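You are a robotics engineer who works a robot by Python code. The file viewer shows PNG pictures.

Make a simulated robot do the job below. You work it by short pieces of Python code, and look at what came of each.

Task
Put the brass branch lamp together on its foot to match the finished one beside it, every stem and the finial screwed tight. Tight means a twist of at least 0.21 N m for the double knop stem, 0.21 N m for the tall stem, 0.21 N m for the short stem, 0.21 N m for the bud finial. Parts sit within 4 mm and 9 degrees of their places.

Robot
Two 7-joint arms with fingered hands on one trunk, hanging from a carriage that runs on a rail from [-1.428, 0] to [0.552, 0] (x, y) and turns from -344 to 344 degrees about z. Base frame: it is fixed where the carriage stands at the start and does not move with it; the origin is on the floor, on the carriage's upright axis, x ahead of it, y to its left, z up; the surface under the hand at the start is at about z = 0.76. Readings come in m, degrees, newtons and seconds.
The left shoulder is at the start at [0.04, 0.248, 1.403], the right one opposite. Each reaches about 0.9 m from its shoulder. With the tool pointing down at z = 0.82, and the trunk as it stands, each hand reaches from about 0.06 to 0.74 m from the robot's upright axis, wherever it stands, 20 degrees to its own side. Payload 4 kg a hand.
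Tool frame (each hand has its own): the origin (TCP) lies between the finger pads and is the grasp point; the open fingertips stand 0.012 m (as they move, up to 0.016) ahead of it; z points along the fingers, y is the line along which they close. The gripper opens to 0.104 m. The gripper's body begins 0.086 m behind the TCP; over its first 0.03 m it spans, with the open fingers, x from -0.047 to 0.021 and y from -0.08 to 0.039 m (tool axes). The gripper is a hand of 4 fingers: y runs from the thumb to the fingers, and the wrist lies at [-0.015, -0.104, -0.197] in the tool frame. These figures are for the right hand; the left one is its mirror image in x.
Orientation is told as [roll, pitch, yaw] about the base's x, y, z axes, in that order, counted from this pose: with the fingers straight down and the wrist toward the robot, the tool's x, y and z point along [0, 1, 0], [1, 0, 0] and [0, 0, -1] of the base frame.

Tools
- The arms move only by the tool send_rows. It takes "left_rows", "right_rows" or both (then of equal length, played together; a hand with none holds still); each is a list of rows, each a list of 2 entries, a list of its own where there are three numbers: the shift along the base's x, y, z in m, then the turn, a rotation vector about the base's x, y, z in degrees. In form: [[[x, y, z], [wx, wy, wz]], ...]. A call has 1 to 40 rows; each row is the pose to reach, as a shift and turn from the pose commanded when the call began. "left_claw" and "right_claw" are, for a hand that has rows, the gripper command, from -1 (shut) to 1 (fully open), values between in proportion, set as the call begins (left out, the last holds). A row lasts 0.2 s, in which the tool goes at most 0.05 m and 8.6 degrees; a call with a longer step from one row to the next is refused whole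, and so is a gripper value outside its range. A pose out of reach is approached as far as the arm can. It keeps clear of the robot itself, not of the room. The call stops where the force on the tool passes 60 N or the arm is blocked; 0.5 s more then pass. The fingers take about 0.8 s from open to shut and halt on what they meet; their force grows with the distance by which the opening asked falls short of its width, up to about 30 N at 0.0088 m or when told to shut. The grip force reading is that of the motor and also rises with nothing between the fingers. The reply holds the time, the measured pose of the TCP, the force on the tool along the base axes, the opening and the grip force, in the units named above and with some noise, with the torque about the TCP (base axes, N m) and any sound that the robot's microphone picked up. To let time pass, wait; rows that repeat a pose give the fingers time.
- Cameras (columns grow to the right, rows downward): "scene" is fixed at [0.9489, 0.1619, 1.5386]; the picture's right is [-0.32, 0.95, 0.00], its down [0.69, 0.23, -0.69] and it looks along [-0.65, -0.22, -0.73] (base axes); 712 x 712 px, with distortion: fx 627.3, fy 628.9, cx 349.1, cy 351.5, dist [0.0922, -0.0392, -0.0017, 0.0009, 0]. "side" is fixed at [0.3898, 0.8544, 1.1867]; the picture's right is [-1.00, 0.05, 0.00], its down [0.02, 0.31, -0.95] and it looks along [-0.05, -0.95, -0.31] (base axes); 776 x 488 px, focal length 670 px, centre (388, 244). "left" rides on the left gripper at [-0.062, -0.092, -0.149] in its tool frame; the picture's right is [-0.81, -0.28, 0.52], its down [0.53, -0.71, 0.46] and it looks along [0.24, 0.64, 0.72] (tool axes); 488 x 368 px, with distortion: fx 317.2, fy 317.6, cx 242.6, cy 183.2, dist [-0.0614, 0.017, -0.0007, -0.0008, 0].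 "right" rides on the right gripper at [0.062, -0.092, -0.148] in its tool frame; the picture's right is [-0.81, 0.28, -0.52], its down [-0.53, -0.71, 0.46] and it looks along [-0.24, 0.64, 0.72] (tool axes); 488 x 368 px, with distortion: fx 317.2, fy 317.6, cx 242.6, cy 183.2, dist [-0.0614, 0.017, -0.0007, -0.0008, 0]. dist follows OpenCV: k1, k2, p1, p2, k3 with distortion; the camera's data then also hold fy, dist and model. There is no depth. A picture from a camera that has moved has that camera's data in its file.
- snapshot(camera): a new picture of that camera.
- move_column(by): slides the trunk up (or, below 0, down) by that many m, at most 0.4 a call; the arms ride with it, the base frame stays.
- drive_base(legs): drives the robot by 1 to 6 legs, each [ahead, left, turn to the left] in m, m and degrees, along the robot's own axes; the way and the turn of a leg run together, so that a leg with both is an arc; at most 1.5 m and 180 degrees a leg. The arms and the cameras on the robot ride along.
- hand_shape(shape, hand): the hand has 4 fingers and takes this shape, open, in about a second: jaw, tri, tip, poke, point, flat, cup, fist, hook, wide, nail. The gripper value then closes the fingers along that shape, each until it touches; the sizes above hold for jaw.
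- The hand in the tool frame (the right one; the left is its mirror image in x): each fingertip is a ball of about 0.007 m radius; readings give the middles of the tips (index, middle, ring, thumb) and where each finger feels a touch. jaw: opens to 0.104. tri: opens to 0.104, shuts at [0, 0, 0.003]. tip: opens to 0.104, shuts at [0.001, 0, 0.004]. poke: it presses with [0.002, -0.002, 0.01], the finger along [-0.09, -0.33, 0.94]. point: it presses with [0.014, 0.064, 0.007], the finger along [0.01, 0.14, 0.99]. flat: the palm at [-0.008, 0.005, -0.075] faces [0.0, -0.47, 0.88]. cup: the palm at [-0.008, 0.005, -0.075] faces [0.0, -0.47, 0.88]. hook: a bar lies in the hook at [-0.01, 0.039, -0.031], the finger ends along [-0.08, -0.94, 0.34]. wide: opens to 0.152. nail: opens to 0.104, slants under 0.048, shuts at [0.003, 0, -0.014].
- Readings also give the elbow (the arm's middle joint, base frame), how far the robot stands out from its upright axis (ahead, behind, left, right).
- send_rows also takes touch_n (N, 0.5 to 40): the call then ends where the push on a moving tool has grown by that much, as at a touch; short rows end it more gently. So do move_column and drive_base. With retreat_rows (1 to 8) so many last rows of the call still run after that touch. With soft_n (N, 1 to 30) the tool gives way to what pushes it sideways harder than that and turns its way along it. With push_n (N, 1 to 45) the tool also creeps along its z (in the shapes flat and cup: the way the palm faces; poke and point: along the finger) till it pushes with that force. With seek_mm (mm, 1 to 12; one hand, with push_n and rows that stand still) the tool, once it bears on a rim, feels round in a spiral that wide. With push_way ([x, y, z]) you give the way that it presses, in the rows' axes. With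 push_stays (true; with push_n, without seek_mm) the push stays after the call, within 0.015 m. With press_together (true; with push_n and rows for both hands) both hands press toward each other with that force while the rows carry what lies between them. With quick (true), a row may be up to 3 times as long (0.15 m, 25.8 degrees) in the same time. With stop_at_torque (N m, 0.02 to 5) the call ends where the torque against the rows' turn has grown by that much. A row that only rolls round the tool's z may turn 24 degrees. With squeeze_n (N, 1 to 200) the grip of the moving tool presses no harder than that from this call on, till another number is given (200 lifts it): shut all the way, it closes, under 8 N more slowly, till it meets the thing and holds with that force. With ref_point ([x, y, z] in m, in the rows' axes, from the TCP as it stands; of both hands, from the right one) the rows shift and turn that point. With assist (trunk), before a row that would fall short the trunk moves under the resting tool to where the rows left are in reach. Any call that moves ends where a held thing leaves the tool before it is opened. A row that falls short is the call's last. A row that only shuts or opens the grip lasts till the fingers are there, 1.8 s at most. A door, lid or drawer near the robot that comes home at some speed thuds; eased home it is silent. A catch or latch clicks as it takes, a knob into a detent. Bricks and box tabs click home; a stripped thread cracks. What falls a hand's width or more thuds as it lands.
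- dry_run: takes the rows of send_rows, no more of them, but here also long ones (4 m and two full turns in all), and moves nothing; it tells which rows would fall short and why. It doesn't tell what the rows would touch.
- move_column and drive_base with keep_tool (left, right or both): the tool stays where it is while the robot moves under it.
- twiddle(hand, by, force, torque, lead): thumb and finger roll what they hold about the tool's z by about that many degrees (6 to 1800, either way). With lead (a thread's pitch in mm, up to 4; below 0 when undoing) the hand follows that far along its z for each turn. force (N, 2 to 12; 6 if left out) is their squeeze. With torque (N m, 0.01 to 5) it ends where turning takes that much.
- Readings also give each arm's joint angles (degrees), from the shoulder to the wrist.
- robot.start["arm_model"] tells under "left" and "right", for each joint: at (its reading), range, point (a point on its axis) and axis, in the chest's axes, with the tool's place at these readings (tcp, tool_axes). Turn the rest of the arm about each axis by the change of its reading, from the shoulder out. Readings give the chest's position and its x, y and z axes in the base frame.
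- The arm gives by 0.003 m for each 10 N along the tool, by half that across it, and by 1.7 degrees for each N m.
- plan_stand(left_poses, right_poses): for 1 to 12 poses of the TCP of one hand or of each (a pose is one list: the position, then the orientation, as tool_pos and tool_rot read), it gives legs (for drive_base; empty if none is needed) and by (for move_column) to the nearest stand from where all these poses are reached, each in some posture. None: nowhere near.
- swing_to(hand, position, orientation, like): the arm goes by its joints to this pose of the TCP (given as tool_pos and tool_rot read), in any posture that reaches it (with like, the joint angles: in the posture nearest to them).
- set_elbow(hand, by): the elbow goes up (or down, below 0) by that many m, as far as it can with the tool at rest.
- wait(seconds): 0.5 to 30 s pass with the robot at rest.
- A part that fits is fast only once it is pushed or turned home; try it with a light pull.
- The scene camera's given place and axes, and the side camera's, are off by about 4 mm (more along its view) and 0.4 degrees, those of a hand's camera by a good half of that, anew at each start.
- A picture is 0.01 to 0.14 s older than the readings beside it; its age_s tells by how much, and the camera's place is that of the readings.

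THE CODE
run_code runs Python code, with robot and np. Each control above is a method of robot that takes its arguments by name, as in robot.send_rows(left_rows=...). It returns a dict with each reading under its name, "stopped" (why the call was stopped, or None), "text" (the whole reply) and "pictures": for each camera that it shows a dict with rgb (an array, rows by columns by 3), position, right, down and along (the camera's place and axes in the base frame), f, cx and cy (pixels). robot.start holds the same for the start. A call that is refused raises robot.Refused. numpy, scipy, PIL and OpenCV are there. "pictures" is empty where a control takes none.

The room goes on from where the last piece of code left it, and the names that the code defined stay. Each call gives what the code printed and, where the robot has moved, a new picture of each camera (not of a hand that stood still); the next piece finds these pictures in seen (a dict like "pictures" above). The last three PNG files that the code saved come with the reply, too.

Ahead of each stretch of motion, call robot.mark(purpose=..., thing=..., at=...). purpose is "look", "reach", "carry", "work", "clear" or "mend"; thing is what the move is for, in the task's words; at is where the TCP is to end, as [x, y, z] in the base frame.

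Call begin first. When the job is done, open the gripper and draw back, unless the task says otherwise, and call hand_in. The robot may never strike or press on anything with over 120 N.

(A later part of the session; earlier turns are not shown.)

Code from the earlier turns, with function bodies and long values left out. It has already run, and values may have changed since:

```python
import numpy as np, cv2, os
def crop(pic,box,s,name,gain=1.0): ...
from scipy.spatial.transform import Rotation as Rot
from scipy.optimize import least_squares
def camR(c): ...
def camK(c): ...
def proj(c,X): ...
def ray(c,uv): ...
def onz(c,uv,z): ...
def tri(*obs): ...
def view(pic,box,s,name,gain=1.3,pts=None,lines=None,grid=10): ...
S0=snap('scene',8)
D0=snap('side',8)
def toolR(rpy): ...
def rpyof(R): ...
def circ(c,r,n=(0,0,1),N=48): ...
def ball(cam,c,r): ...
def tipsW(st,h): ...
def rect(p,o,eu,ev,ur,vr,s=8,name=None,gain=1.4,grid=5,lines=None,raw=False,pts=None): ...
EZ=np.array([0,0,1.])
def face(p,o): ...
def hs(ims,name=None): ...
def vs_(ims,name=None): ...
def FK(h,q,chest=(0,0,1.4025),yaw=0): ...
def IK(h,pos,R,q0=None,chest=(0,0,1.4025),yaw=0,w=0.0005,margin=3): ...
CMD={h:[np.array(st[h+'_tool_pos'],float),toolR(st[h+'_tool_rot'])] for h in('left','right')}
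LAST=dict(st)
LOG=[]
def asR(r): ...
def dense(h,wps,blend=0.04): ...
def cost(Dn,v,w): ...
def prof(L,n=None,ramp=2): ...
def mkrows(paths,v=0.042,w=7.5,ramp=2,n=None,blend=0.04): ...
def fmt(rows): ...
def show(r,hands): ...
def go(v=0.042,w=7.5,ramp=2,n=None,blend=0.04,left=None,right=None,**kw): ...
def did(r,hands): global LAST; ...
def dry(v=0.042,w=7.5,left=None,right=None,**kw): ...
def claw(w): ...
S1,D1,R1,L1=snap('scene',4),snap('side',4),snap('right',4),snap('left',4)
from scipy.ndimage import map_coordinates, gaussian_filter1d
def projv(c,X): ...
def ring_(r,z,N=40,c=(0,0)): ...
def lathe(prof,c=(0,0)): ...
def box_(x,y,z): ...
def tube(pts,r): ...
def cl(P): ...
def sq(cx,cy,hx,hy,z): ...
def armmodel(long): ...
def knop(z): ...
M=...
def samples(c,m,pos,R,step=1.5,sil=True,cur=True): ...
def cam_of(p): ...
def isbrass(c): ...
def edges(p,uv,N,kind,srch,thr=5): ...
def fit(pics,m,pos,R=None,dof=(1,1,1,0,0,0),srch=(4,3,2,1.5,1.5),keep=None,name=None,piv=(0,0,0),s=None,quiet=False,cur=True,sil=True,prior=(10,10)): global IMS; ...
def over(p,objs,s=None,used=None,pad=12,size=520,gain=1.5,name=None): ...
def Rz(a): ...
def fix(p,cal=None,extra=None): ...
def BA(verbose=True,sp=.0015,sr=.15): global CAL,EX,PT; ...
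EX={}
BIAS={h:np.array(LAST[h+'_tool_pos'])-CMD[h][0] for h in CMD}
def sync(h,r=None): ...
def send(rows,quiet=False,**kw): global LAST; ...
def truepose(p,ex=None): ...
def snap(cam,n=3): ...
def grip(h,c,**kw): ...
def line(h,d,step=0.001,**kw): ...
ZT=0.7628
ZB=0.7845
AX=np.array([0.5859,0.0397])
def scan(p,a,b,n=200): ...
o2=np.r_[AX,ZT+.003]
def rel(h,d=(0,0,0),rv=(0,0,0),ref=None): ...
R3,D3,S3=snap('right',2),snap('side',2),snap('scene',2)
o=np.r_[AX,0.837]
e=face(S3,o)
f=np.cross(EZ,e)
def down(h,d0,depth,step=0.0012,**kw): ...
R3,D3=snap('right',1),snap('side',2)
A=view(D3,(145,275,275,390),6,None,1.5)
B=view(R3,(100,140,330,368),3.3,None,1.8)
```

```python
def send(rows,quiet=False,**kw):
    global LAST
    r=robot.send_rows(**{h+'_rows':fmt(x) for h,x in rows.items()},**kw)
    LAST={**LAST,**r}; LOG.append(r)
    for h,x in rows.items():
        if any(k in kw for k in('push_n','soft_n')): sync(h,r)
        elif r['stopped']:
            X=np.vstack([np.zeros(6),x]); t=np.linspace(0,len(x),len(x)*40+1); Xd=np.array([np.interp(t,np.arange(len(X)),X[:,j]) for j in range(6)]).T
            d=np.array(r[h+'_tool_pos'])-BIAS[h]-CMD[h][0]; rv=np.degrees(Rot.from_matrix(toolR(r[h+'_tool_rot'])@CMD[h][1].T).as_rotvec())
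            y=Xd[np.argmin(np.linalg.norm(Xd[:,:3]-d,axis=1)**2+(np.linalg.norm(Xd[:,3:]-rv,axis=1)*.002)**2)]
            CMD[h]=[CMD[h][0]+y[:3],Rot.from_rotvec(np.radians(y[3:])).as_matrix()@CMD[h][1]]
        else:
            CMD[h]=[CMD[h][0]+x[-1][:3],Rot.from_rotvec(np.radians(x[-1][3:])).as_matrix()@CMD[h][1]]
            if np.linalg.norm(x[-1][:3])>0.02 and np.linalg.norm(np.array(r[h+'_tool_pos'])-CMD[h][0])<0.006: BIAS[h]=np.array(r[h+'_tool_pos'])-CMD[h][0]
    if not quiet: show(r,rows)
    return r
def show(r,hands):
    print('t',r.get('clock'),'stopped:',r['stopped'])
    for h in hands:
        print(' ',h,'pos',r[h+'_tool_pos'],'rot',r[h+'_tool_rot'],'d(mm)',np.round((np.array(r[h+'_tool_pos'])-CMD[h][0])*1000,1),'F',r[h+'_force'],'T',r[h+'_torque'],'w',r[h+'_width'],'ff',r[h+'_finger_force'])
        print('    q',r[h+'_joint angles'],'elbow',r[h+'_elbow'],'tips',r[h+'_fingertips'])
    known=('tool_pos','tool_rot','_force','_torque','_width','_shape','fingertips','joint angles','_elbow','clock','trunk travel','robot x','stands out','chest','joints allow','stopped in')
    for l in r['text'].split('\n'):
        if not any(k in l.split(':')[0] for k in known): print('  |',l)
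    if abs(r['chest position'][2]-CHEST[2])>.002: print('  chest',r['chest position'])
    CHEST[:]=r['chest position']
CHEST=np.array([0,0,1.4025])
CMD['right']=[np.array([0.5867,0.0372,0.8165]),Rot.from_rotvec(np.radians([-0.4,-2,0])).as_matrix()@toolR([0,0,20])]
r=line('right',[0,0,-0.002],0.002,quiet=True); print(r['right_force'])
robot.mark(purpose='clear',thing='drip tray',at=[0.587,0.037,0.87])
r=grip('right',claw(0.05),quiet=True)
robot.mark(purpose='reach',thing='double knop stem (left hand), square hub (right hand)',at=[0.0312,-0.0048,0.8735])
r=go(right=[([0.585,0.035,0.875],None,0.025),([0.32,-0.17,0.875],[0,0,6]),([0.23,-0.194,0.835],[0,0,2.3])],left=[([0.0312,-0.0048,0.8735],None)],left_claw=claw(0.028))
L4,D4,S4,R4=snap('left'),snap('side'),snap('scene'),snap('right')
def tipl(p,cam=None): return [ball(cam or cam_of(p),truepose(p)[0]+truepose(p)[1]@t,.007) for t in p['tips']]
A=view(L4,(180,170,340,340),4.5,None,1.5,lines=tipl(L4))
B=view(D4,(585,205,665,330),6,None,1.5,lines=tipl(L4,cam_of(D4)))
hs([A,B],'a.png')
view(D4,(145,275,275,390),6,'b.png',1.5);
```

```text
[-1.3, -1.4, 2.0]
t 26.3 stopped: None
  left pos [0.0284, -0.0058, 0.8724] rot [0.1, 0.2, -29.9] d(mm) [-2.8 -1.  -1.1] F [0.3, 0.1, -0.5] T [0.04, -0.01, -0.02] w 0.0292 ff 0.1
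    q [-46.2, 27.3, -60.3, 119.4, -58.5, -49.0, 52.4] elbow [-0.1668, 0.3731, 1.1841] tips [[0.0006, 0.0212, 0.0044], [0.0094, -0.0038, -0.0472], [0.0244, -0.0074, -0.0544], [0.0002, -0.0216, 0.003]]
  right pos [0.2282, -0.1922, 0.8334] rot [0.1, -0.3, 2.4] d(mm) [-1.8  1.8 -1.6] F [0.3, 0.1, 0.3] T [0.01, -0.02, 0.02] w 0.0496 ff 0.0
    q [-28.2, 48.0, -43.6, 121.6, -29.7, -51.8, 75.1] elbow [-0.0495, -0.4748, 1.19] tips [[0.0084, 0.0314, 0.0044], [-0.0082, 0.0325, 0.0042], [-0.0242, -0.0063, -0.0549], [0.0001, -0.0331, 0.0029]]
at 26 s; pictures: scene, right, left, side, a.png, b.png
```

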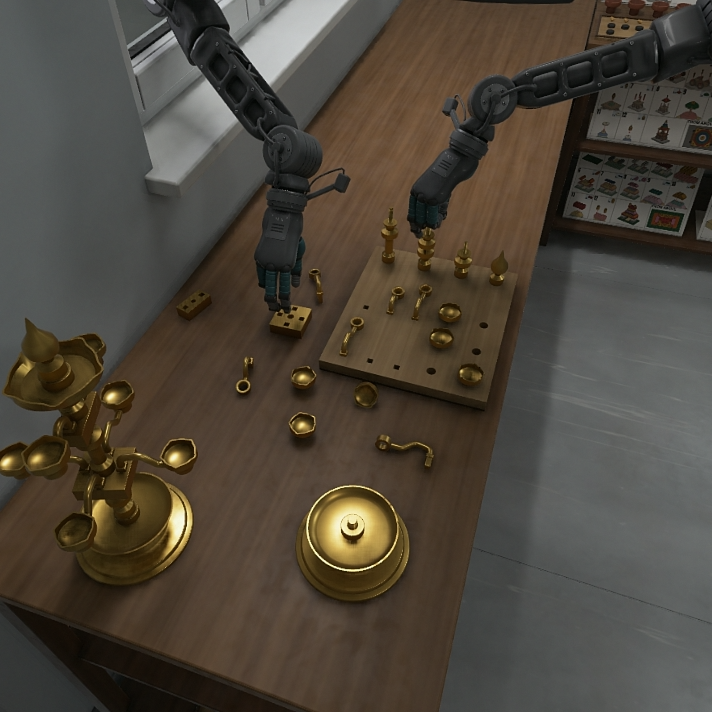

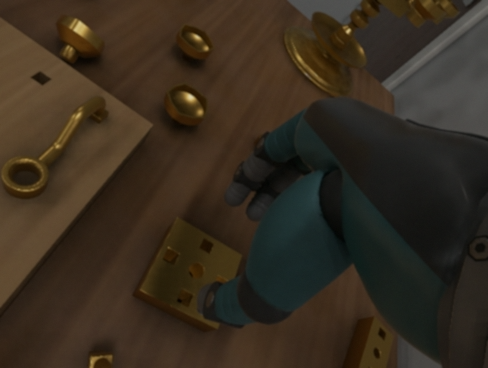

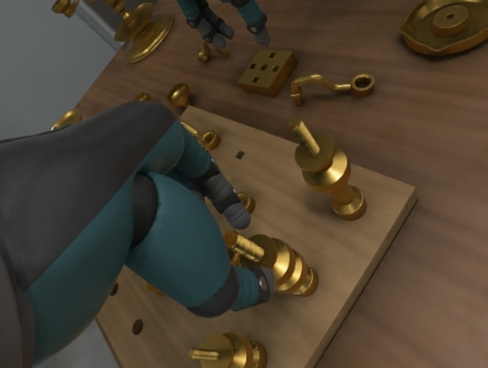

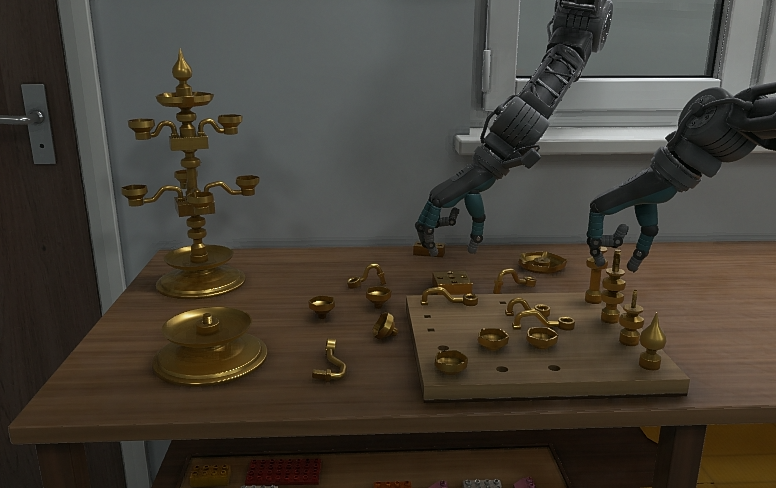

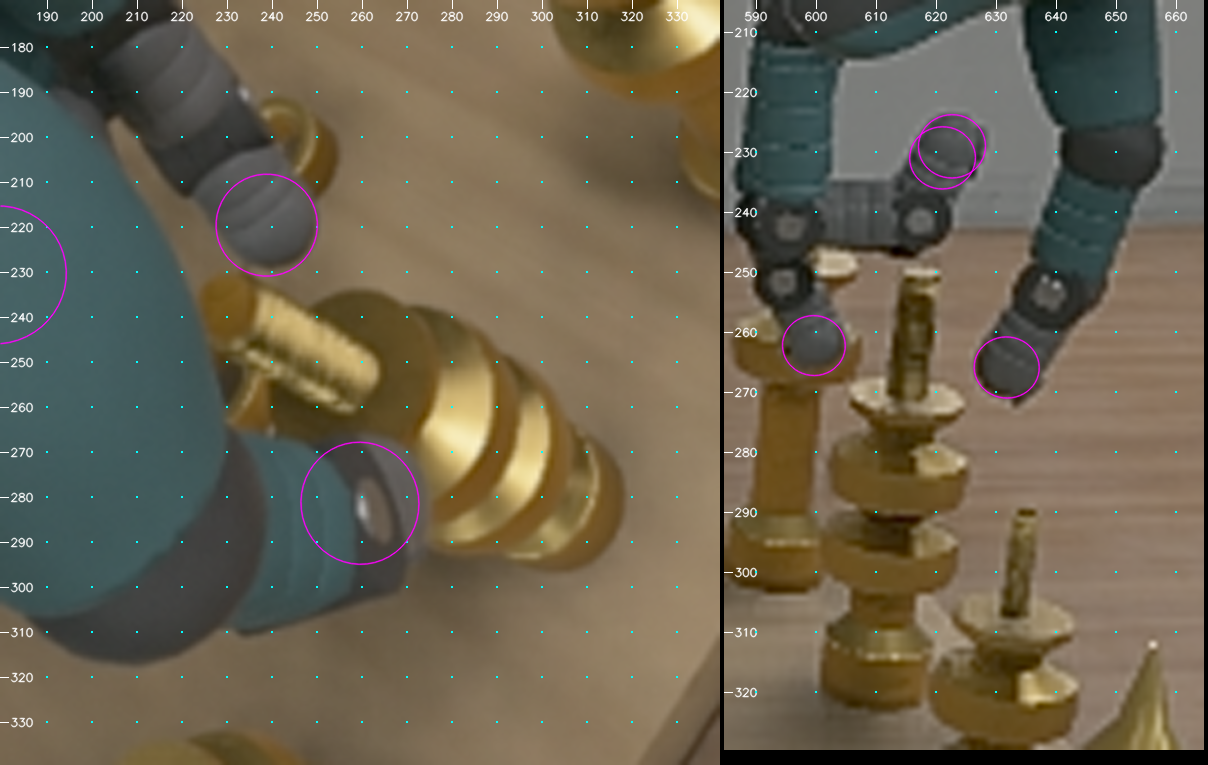

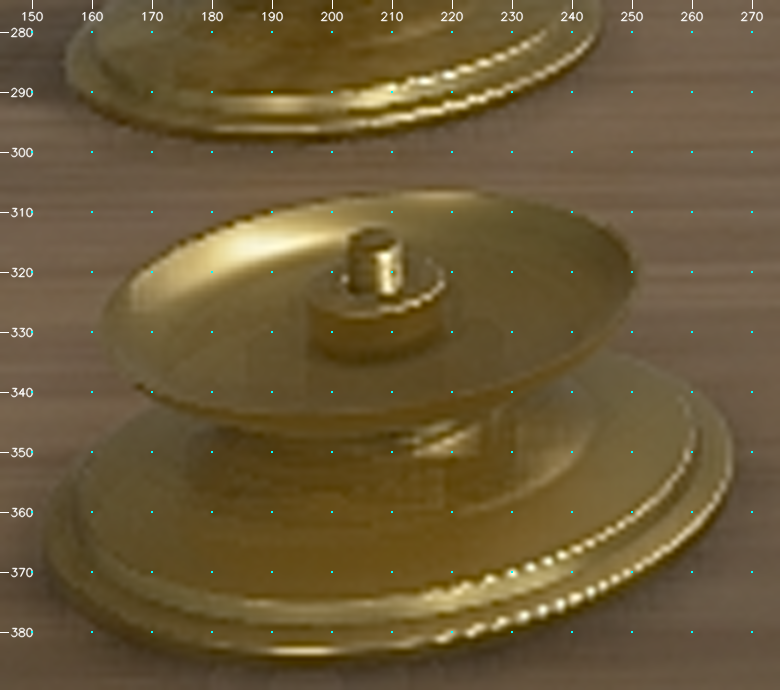

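```python
S,D=fix(S0),fix(D0)
A=view(S0,(90,0,200,140),6,None,1.0);B=view(D4,(460,0,640,150),5.5,None,1.0);hs([A,B],'a.png')
for a,b in [((131,58.5),(518.5,76.5)),((133,68),(516,80)),((152,168),(470,128))]: print(tri((S,a),(D,b)))
fit([L4],'dk',np.r_[PT['dk'][:2],ZB],dof=(1,1,0,0,0,0)); A=IMS[0]
fit([S0,D1,L1],'dk',np.r_[PT['dk'][:2],ZB],dof=(1,1,1,0,0,0)); hs([A]+IMS,'b.png')
tp,tR=truepose(L4); print(tp+tR@(L4['tips'][0]+L4['tips'][3])/2)
```

```text
(array([ 0.054 , -0.5232,  1.0914]), [array([-0.2,  4.5]), array([ 1.8, -3. ])])
(array([ 0.0612, -0.5177,  1.0827]), [array([-0.2,  2.8]), array([ 1.1, -1.9])])
(array([ 0.1686, -0.4452,  0.9891]), [array([ 0.3, -3.7]), array([-1.8,  2.5])])
fit pos [ 0.0303 -0.004   0.7845] rpy [0. 0. 0.] n [238] bias [0.22] med 0.25 sd [0.09 0.06]
fit pos [ 0.0301 -0.0049  0.7835] rpy [0. 0. 0.] n [157, 195, 247] bias [-0.2   0.28  0.22] med 0.31 sd [0.1  0.06 0.17]
[ 0.0304 -0.0043  0.8695]
at 26 s; pictures: a.png, b.png
```

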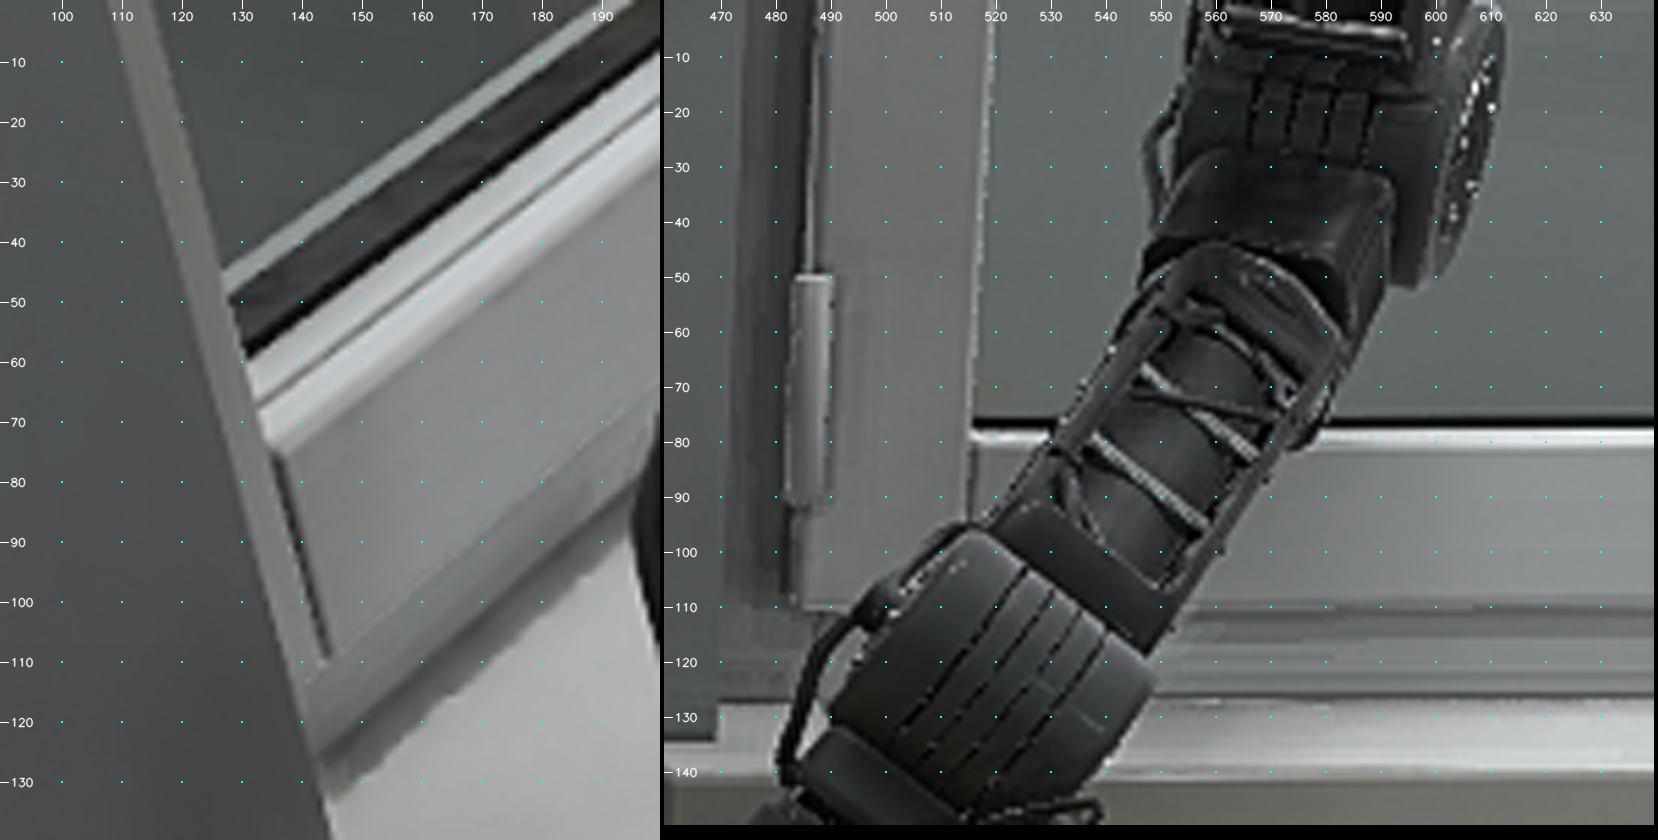

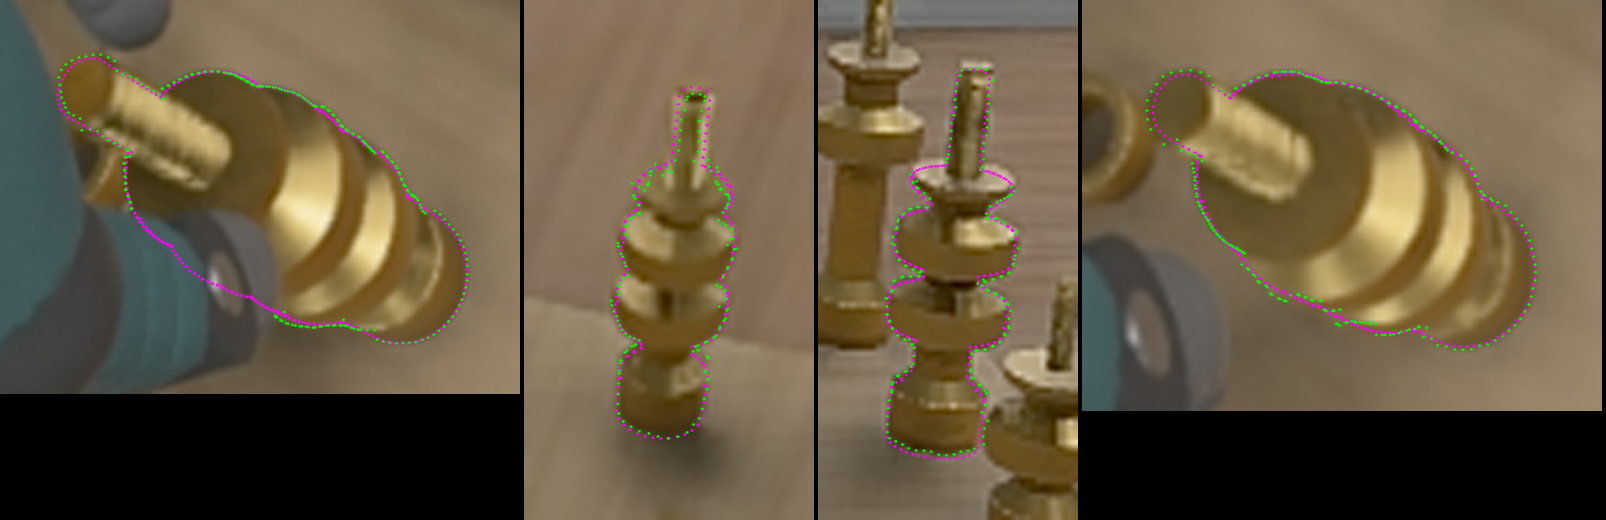

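```python
_send=send; MOVES=[]
def send(rows,quiet=False,**kw):
    pre={h:(CMD[h][0].copy(),CMD[h][1].copy(),np.array(LAST[h+'_joint angles'])) for h in rows}
    r=_send(rows,quiet,**kw); MOVES.append((pre,rows,kw,r)); return r
def grip(h,c,n=2,**kw): return send({h:np.zeros((n,6))},**{h+'_claw':c},**kw)
r=grip('left',-1,n=3,squeeze_n=10)
robot.mark(purpose='carry',thing='double knop stem',at=[0.586,0.04,0.914])
r=go(left=[([0.0312,-0.0048,0.925],None,0.03),([0.3,0.03,0.94],[0,0,-25]),([0.5865,0.04,0.94],[0,0,-20],0.02),([0.5865,0.04,0.9185],[0,0,-20])],v=0.04)
L5,D5,S5=snap('left'),snap('side'),snap('scene')
tp,tR=truepose(L5)
P_,R_=fit([L5],'dk',tp+[0,0,-0.089],dof=(1,1,1,1,1,0),piv=(0,0,85),name='a.png',prior=(2,5))
o=np.r_[AX,0.8245]
A=rect(D5,o,face(D5,o),EZ,(-35,35),(-25,120),7);B=rect(S5,o,face(S5,o),EZ,(-35,35),(-45,100),7)
hs([A,B],'b.png');
```

```text
t 28.6 stopped: None
  left pos [0.0283, -0.0054, 0.8724] rot [0.1, 0.2, -29.9] d(mm) [-2.9 -0.6 -1.1] F [0.5, 0.1, -0.4] T [-0.03, -0.01, 0.0] w 0.0056 ff 5.9
    q [-46.2, 27.3, -60.3, 119.4, -58.5, -49.0, 52.4] elbow [-0.1663, 0.3707, 1.1852] tips [[-0.0012, 0.0087, 0.0036], [0.0086, -0.0033, -0.0564], [0.0251, -0.005, -0.0637], [0.0002, -0.0105, 0.0034]]
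  | left_mean force: [-0.21, 0.08, 0.18]
  | left_touch: [[-0.0004, 0.0056, 0.0042], -, -, [0.0005, -0.0051, 0.0029]]
  | right_mean force: [-0.06, 0.07, 0.03]
t 32.8 stopped: None
  left pos [0.5834, 0.0397, 0.9183] rot [0.1, 0.1, -20.0] d(mm) [-3.1 -0.3 -0.2] F [0.1, -0.6, -2.2] T [0.01, 0.03, -0.03] w 0.0063 ff 9.8
    q [26.5, 11.7, -42.1, 79.8, 13.2, -58.0, 21.0] elbow [0.2074, 0.2945, 1.1296] tips [[-0.0012, 0.0087, 0.0036], [0.0082, -0.002, -0.059], [0.025, -0.0039, -0.0644], [-0.0004, -0.0097, 0.003]]
  | left_touch: [[0.0006, 0.0048, 0.0035], -, -, [0.0009, -0.0033, 0.003]]
fit pos [0.6001 0.0435 0.8024] rpy [-1.3  1.5 -0. ] n [190] bias [3.03] med 0.25 sd [3.58 1.05 5.38 0.3  0.72]
at 33 s; pictures: scene, left, side, a.png, b.png
```

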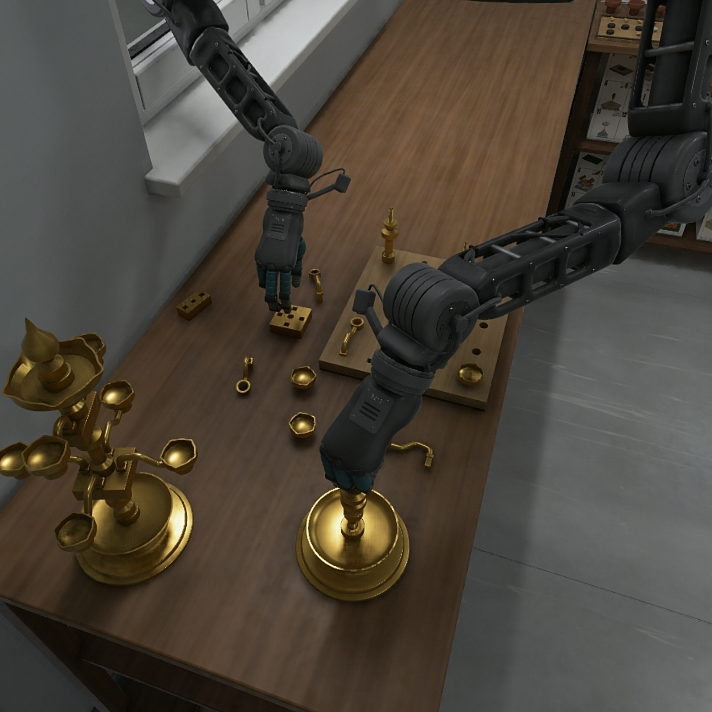

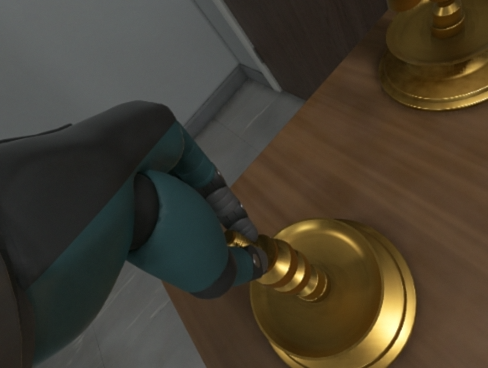

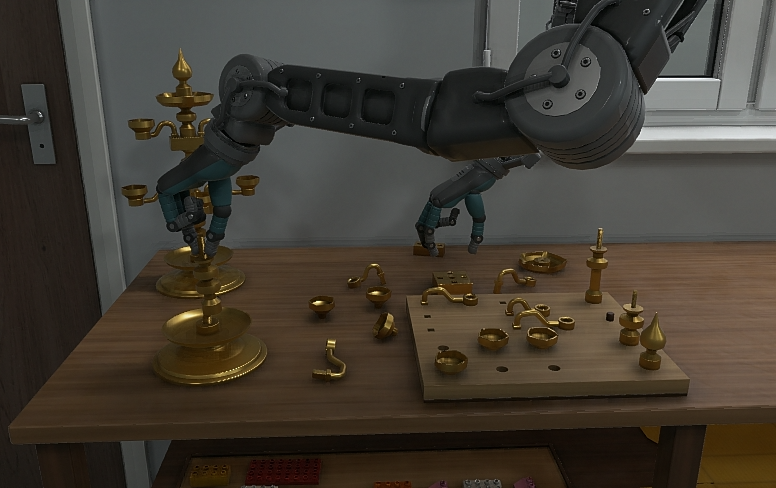

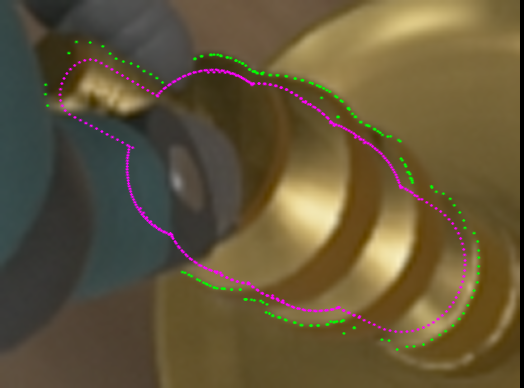

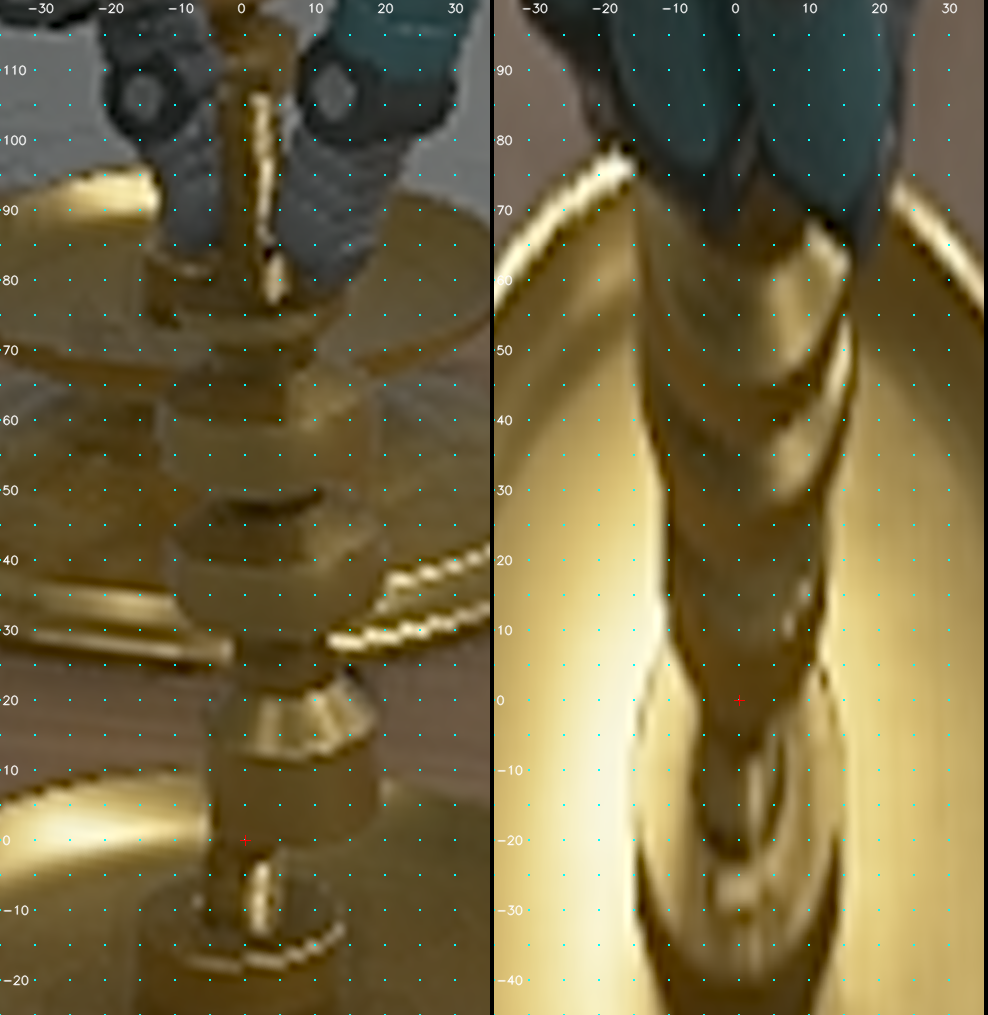

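```python
def fit(pics,m,pos,R=None,dof=(1,1,1,0,0,0),srch=(4,3,2,1.5,1.5),keep=None,name=None,piv=(0,0,0),s=None,quiet=False,cur=True,sil=True,prior=(10,10),bs=0.04,size=520):
    m=M[m] if isinstance(m,str) else m; R=np.eye(3) if R is None else R; pos=np.array(pos,float); piv=np.array(piv)/1000
    cams=[cam_of(p) for p in pics]; dof=np.array(dof,bool); x=np.zeros(6+len(pics))
    def pose(x): 
        Rn=Rot.from_rotvec(np.radians(x[3:6])).as_matrix()@R; return pos+x[:3]/1000+R@piv-Rn@piv,Rn
    fr=np.r_[dof,np.ones(len(pics),bool)]
    for sr in srch:
        data=[]; P_,R_=pose(x)
        for k,(p,c) in enumerate(zip(pics,cams)):
            X,N,kind=samples(c,m,P_,R_,sil=sil,cur=cur); uv=proj(c,X@R_.T+P_); d,ok,b=edges(p,uv+N*(x[6+k]*kind)[:,None],N,kind,sr); d=d+x[6+k]*kind
            if keep is not None: ok&=keep(p['name'],X*1000,uv)
            data.append((c,X[ok],N[ok],uv[ok]+N[ok]*d[ok,None],kind[ok],np.minimum(b[ok]/20,1)**.5))
        fs=max(.35,sr/4)
        def f(y):
            xx=x.copy();xx[fr]=y;P_,R_=pose(xx)
            r=np.concatenate([(((proj(c,X@R_.T+P_)-q)*N).sum(1)+xx[6+k]*kd)*w if len(X) else np.zeros(0) for k,(c,X,N,q,kd,w) in enumerate(data)])
            r=np.sign(r)*fs*np.sqrt(np.log1p((r/fs)**2))
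            return np.r_[r,xx[:3]/prior[0],xx[3:6]/prior[1],xx[6:]/bs*.15]
        so=least_squares(f,x[fr]); x[fr]=so.x
    P_,R_=pose(x)
    if not quiet:
        sd=np.sqrt(np.diag(np.linalg.inv(so.jac.T@so.jac+1e-9*np.eye(fr.sum()))))*.6
        print('fit pos',P_,'rpy',np.round(Rot.from_matrix(R_).as_euler('xyz',degrees=True),1),'n',[len(d[1]) for d in data],'bias',np.round(x[6:],2),'med',round(float(np.median(np.abs(so.fun))),2),'sd',np.round(sd[:dof.sum()],2))
    ims=[over(p,[(m,P_,R_)],s=s,used=d[3],size=size) for p,d in zip(pics,data)]
    if name: hs(ims,name)
    global IMS; IMS=ims
    return P_,R_
def Rv(*a): return Rot.from_rotvec(np.radians(a)).as_matrix()
M['boss']=dict(prims=lathe([(15,2),(15,12)]),curves=[cl(ring_(14.7,12))])
M['trayrim']=dict(prims=lathe([(57.9,8.7),(57.9,10)]),curves=[])
fit([S4,D4],'tray',np.r_[AX,0.7995],dof=(1,1,1,0,0,0))
Pt,_=fit([L5],'foot',np.r_[AX,ZT],dof=(1,1,0,0,0,0),keep=lambda n,X,uv:(uv[:,0]>385),cur=False); A=IMS[0]
fit([L5],'tray',np.r_[AX,0.7995],dof=(1,1,0,0,0,0),cur=False); B=IMS[0]
hs([A,B],'b.png')
P_,R_=fit([D5,S5,L5],'dk',[0.579,0.039,0.829],Rv(0,4.5,0),dof=(1,1,1,1,1,0),piv=(0,0,85),name='a.png',keep=lambda n,X,uv:(X[:,2]<75)|(n=='left'),size=600)
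fit([D5,S5],'dk',P_,R_,dof=(1,1,1,1,1,0),piv=(0,0,85),keep=lambda n,X,uv:(X[:,2]<75)|(n=='left'));
```

```text
fit pos [0.5847 0.0391 0.7996] rpy [0. 0. 0.] n [366, 207] bias [-1.46  0.45] med 0.18 sd [0.09 0.07 0.11]
fit pos [0.5894 0.0393 0.7628] rpy [0. 0. 0.] n [146] bias [-0.11] med 0.22 sd [0.13 0.14]
fit pos [0.5899 0.04   0.7995] rpy [0. 0. 0.] n [416] bias [0.57] med 0.15 sd [0.05 0.04]
fit pos [0.5791 0.0383 0.8285] rpy [-1.   4.3 -0.1] n [181, 103, 236] bias [ 0.14 -0.04 -0.16] med 0.3 sd [0.17 0.08 0.13 0.1  0.17]
fit pos [0.5786 0.0382 0.8277] rpy [-1.1  4.7 -0.1] n [188, 105] bias [ 0.22 -0.05] med 0.27 sd [0.26 0.29 0.16 0.31 0.27]
at 33 s; pictures: b.png, a.png
```

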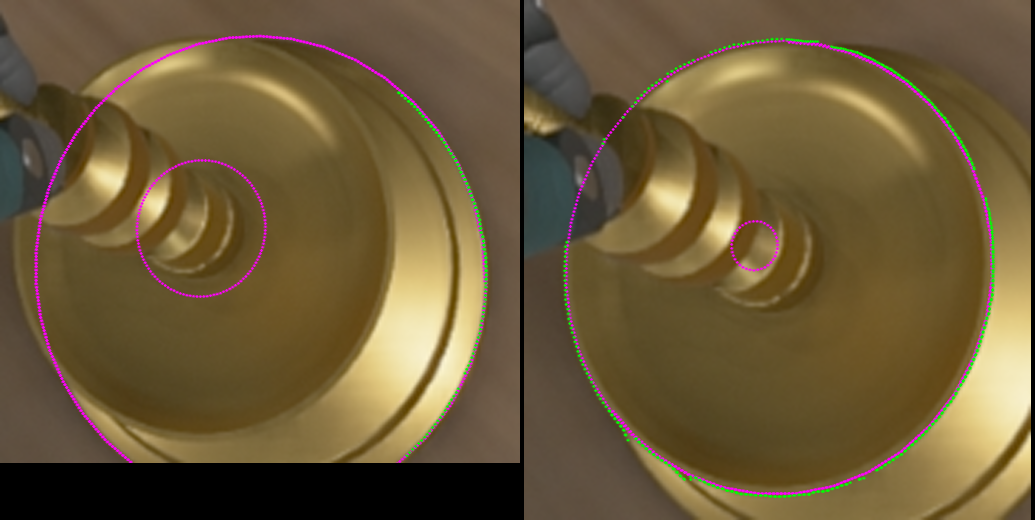

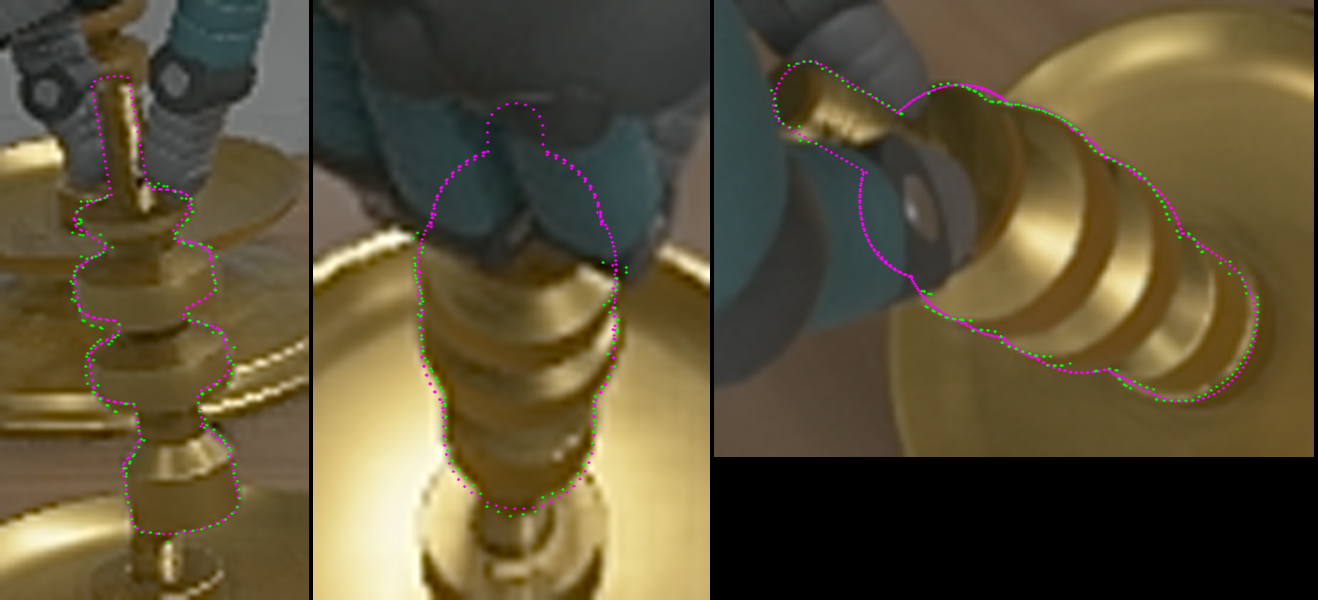

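```python
def moved(m,pos,R=None):
    m=M[m] if isinstance(m,str) else m; R=np.eye(3) if R is None else R
    return dict(prims=[q@R.T+pos for q in m['prims']],curves=[q@R.T+pos for q in m['curves']])
def join(*ms): return dict(prims=sum([m['prims'] for m in ms],[]),curves=sum([m['curves'] for m in ms],[]))
def locate(p,world,prior=(1.5,0.15),**kw):
    """refine the true pose of a hand picture on a model given in the base frame"""
    tp,tR=truepose(p); ex=EX.get(id(p),np.zeros(6)).copy()
    P_,R_=fit([p],moved(world,-tp),tp,dof=(1,1,1,1,1,1),prior=(prior[0]/.6,prior[1]/.6),quiet=True,**kw)
    ex[:3]-=P_-tp; ex[3:]-=Rot.from_matrix(R_).as_rotvec(); EX[id(p)]=ex
    print('hand true-cmd mm',np.round((truepose(p)[0]-p['cmd'][0])*1000,1),'true-read',np.round((truepose(p)[0]-p['tool'][0])*1000,1),'rot',np.round(np.degrees(ex[3:]),2))
M['foot']=dict(prims=lathe([(74,0),(74,3.5),(67,8),(44,13),(24,22),(25,29),(20,37),(5.8,37),(5.8,61)]),curves=[])
M['tray']=dict(prims=lathe([(42,0),(52,4),(58,8.7),(58,10)]),curves=[])
REF=PT['reffin'][:2].copy()
W0=join(moved('foot',np.r_[AX,ZT]),moved('tray',np.r_[AX,0.7998]),moved('foot',np.r_[REF,ZT]),moved('tray',np.r_[REF,0.7998]))
W0['curves']=[circ(np.r_[AX,0.8098],.058)]
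locate(L5,W0,name='b.png',size=1000,srch=(6,4,3,2,1.5))
P_,R_=fit([L5],'dk',[0.579,0.039,0.828],Rv(-1,4.5,0),dof=(1,1,0,1,1,0),piv=(0,0,85))
P_,R_=fit([D5,S5,L5],'dk',P_,R_,dof=(1,1,1,1,1,0),piv=(0,0,85),name='a.png',keep=lambda n,X,uv:(X[:,2]<75)|(n=='left'),size=600)
```

```text
hand true-cmd mm [-4.7 -0.3 -1.1] true-read [-1.6 -0.  -0.9] rot [ 0.14 -0.34 -0.2 ]
fit pos [0.5778 0.0385 0.8278] rpy [-0.7  2.4 -0. ] n [237] bias [-0.13] med 0.29 sd [0.21 0.09 0.12 0.2 ]
fit pos [0.5785 0.0384 0.826 ] rpy [-1.1  3.1 -0. ] n [176, 105, 239] bias [ 0.31 -0.04 -0.02] med 0.32 sd [0.18 0.1  0.13 0.11 0.17]
at 33 s; pictures: b.png, a.png
```

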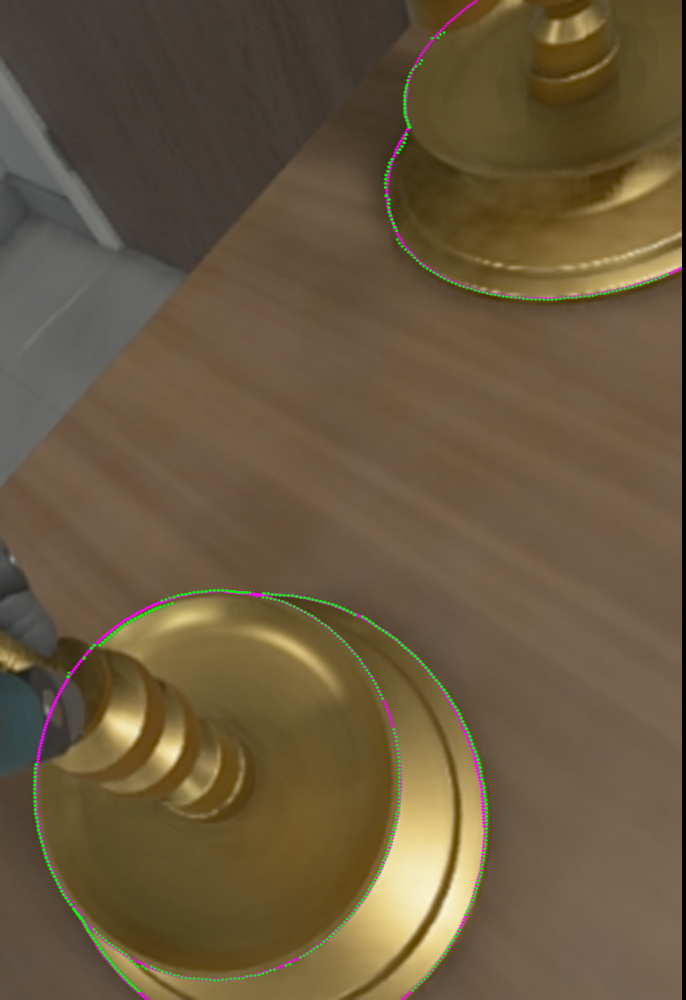

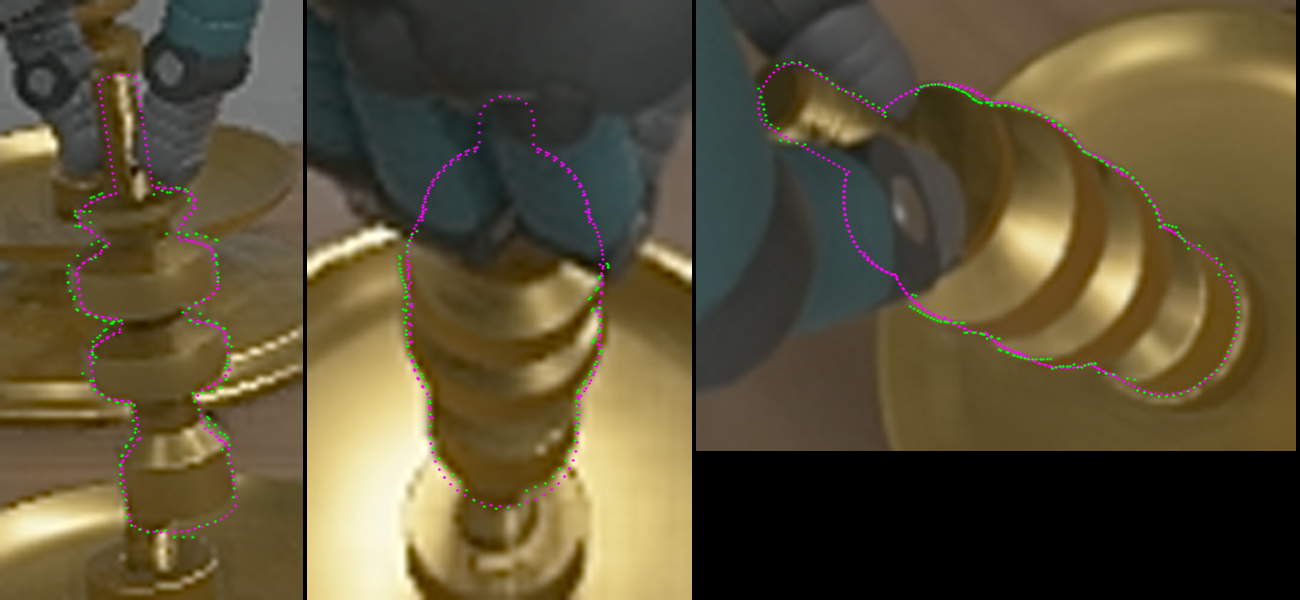

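```python
EX[id(L5)]=np.zeros(6)
A=view(D5,(165,205,240,275),9,None,1.8,lines=tipl(L5,cam_of(D5)))
locate(L5,W0,prior=(10,3),size=700,srch=(6,4,3,2,1.5)); 
B=view(D5,(165,205,240,275),9,None,1.8,lines=tipl(L5,cam_of(D5)))
hs([A,B],'a.png')
P_,R_=fit([L5],'dk',[0.579,0.039,0.828],Rv(-1,4.5,0),dof=(1,1,0,1,1,0),piv=(0,0,85))
print(L5['position'],cam_of(L5)['position'],L5['along'],cam_of(L5)['along'])
print(FK('left',L5['q'])[0],rpyof(FK('left',L5['q'])[1]))
```

```text
hand true-cmd mm [-5.3 -0.4 -1.2] true-read [-2.2 -0.1 -1. ] rot [ 0.18 -0.67 -0.23]
fit pos [0.5777 0.0382 0.8278] rpy [-1.3  2.5 -0.1] n [239] bias [-0.02] med 0.29 sd [0.2  0.12 0.14 0.2 ]
[0.4765 0.0135 1.0692] [0.474  0.0119 1.0636] [ 0.6863  0.012  -0.7273] [ 0.6951  0.0126 -0.7188]
[0.584  0.0399 0.9173] [  0.1111   0.1085 -19.9327]
at 33 s; pictures: a.png
```

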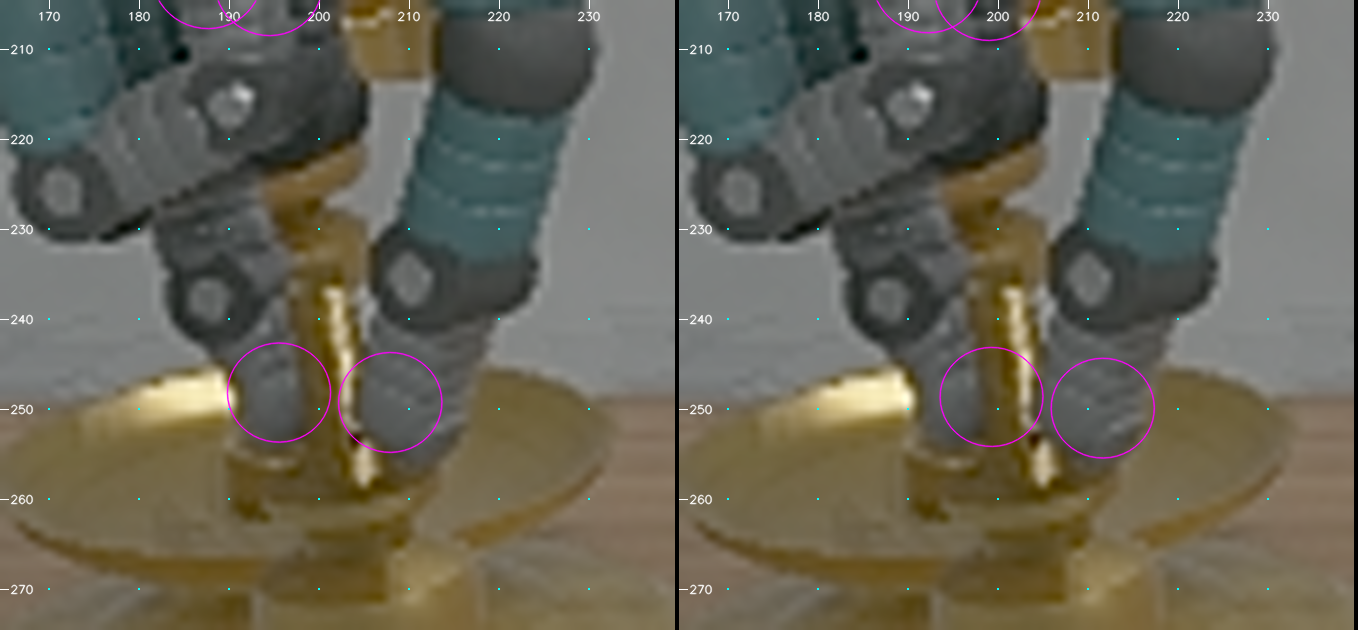

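```python
def align(h,P_,R_,target,dz=0,gain=1,yaw=None):
    """hand pose that makes the held part (origin P_, axes R_) upright with its origin over target"""
    z=R_[:,2]; ax=np.cross(z,EZ); rv=ax/(np.linalg.norm(ax)+1e-12)*np.arcsin(min(1,np.linalg.norm(ax)))*gain
    Rr=Rot.from_rotvec(rv).as_matrix()
    if yaw is not None:
        x=Rr@R_[:,0]; Rr=Rz((yaw-np.degrees(np.arctan2(x[1],x[0]))+180)%360-180)@Rr
    p=np.r_[target[:2],(P_[2] if len(target)<3 else target[2])+dz/1000]+Rr@(CMD[h][0]-P_)
    print('move mm',np.round((p-CMD[h][0])*1000,1),'turn',np.round(np.degrees(Rot.from_matrix(Rr).as_rotvec()),1))
    return (p,Rr@CMD[h][1])
r=go(left=[align('left',np.array([0.5786,0.0382,0.8277]),Rv(-1.1,4.7,0),AX)],v=0.004,w=2.5)
L5,D5,S5=snap('left',2),snap('side'),snap('scene')
P_,R_=fit([D5,S5],'dk',np.r_[AX,0.8277],dof=(1,1,1,1,1,0),piv=(0,0,40),name='a.png',keep=lambda n,X,uv:(X[:,2]<75),size=600)
o=np.r_[AX,0.8245]
A=rect(D5,o,face(D5,o),EZ,(-35,35),(-25,100),8);B=rect(S5,o,face(S5,o),EZ,(-35,35),(-45,80),8)
hs([A,B,view(L5,(250,225,350,320),6,None)],'b.png');
```

```text
move mm [-0.2 -0.2  0.4] turn [ 1.1 -4.7  0. ]
t 34.0 stopped: None
  left pos [0.5833, 0.0384, 0.9185] rot [2.9, -3.9, -19.9] d(mm) [-3.  -1.4 -0.4] F [-1.0, 0.2, -2.8] T [0.02, 0.02, 0.02] w 0.0063 ff 10.3
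    q [24.5, 12.2, -43.0, 82.0, 7.1, -55.3, 23.5] elbow [0.1938, 0.2932, 1.1187] tips [[-0.0012, 0.0087, 0.0036], [0.0082, -0.002, -0.059], [0.025, -0.0039, -0.0644], [-0.0004, -0.0097, 0.003]]
  | left_touch: [[0.0001, 0.0052, 0.0026], -, -, [0.0015, -0.0044, 0.0027]]
fit pos [0.5883 0.0418 0.8283] rpy [ 1.5 -1.2 -0. ] n [187, 134] bias [ 0.23 -0.02] med 0.32 sd [0.12 0.11 0.16 0.29 0.26]
at 34 s; pictures: scene, left, side, a.png, b.png
```

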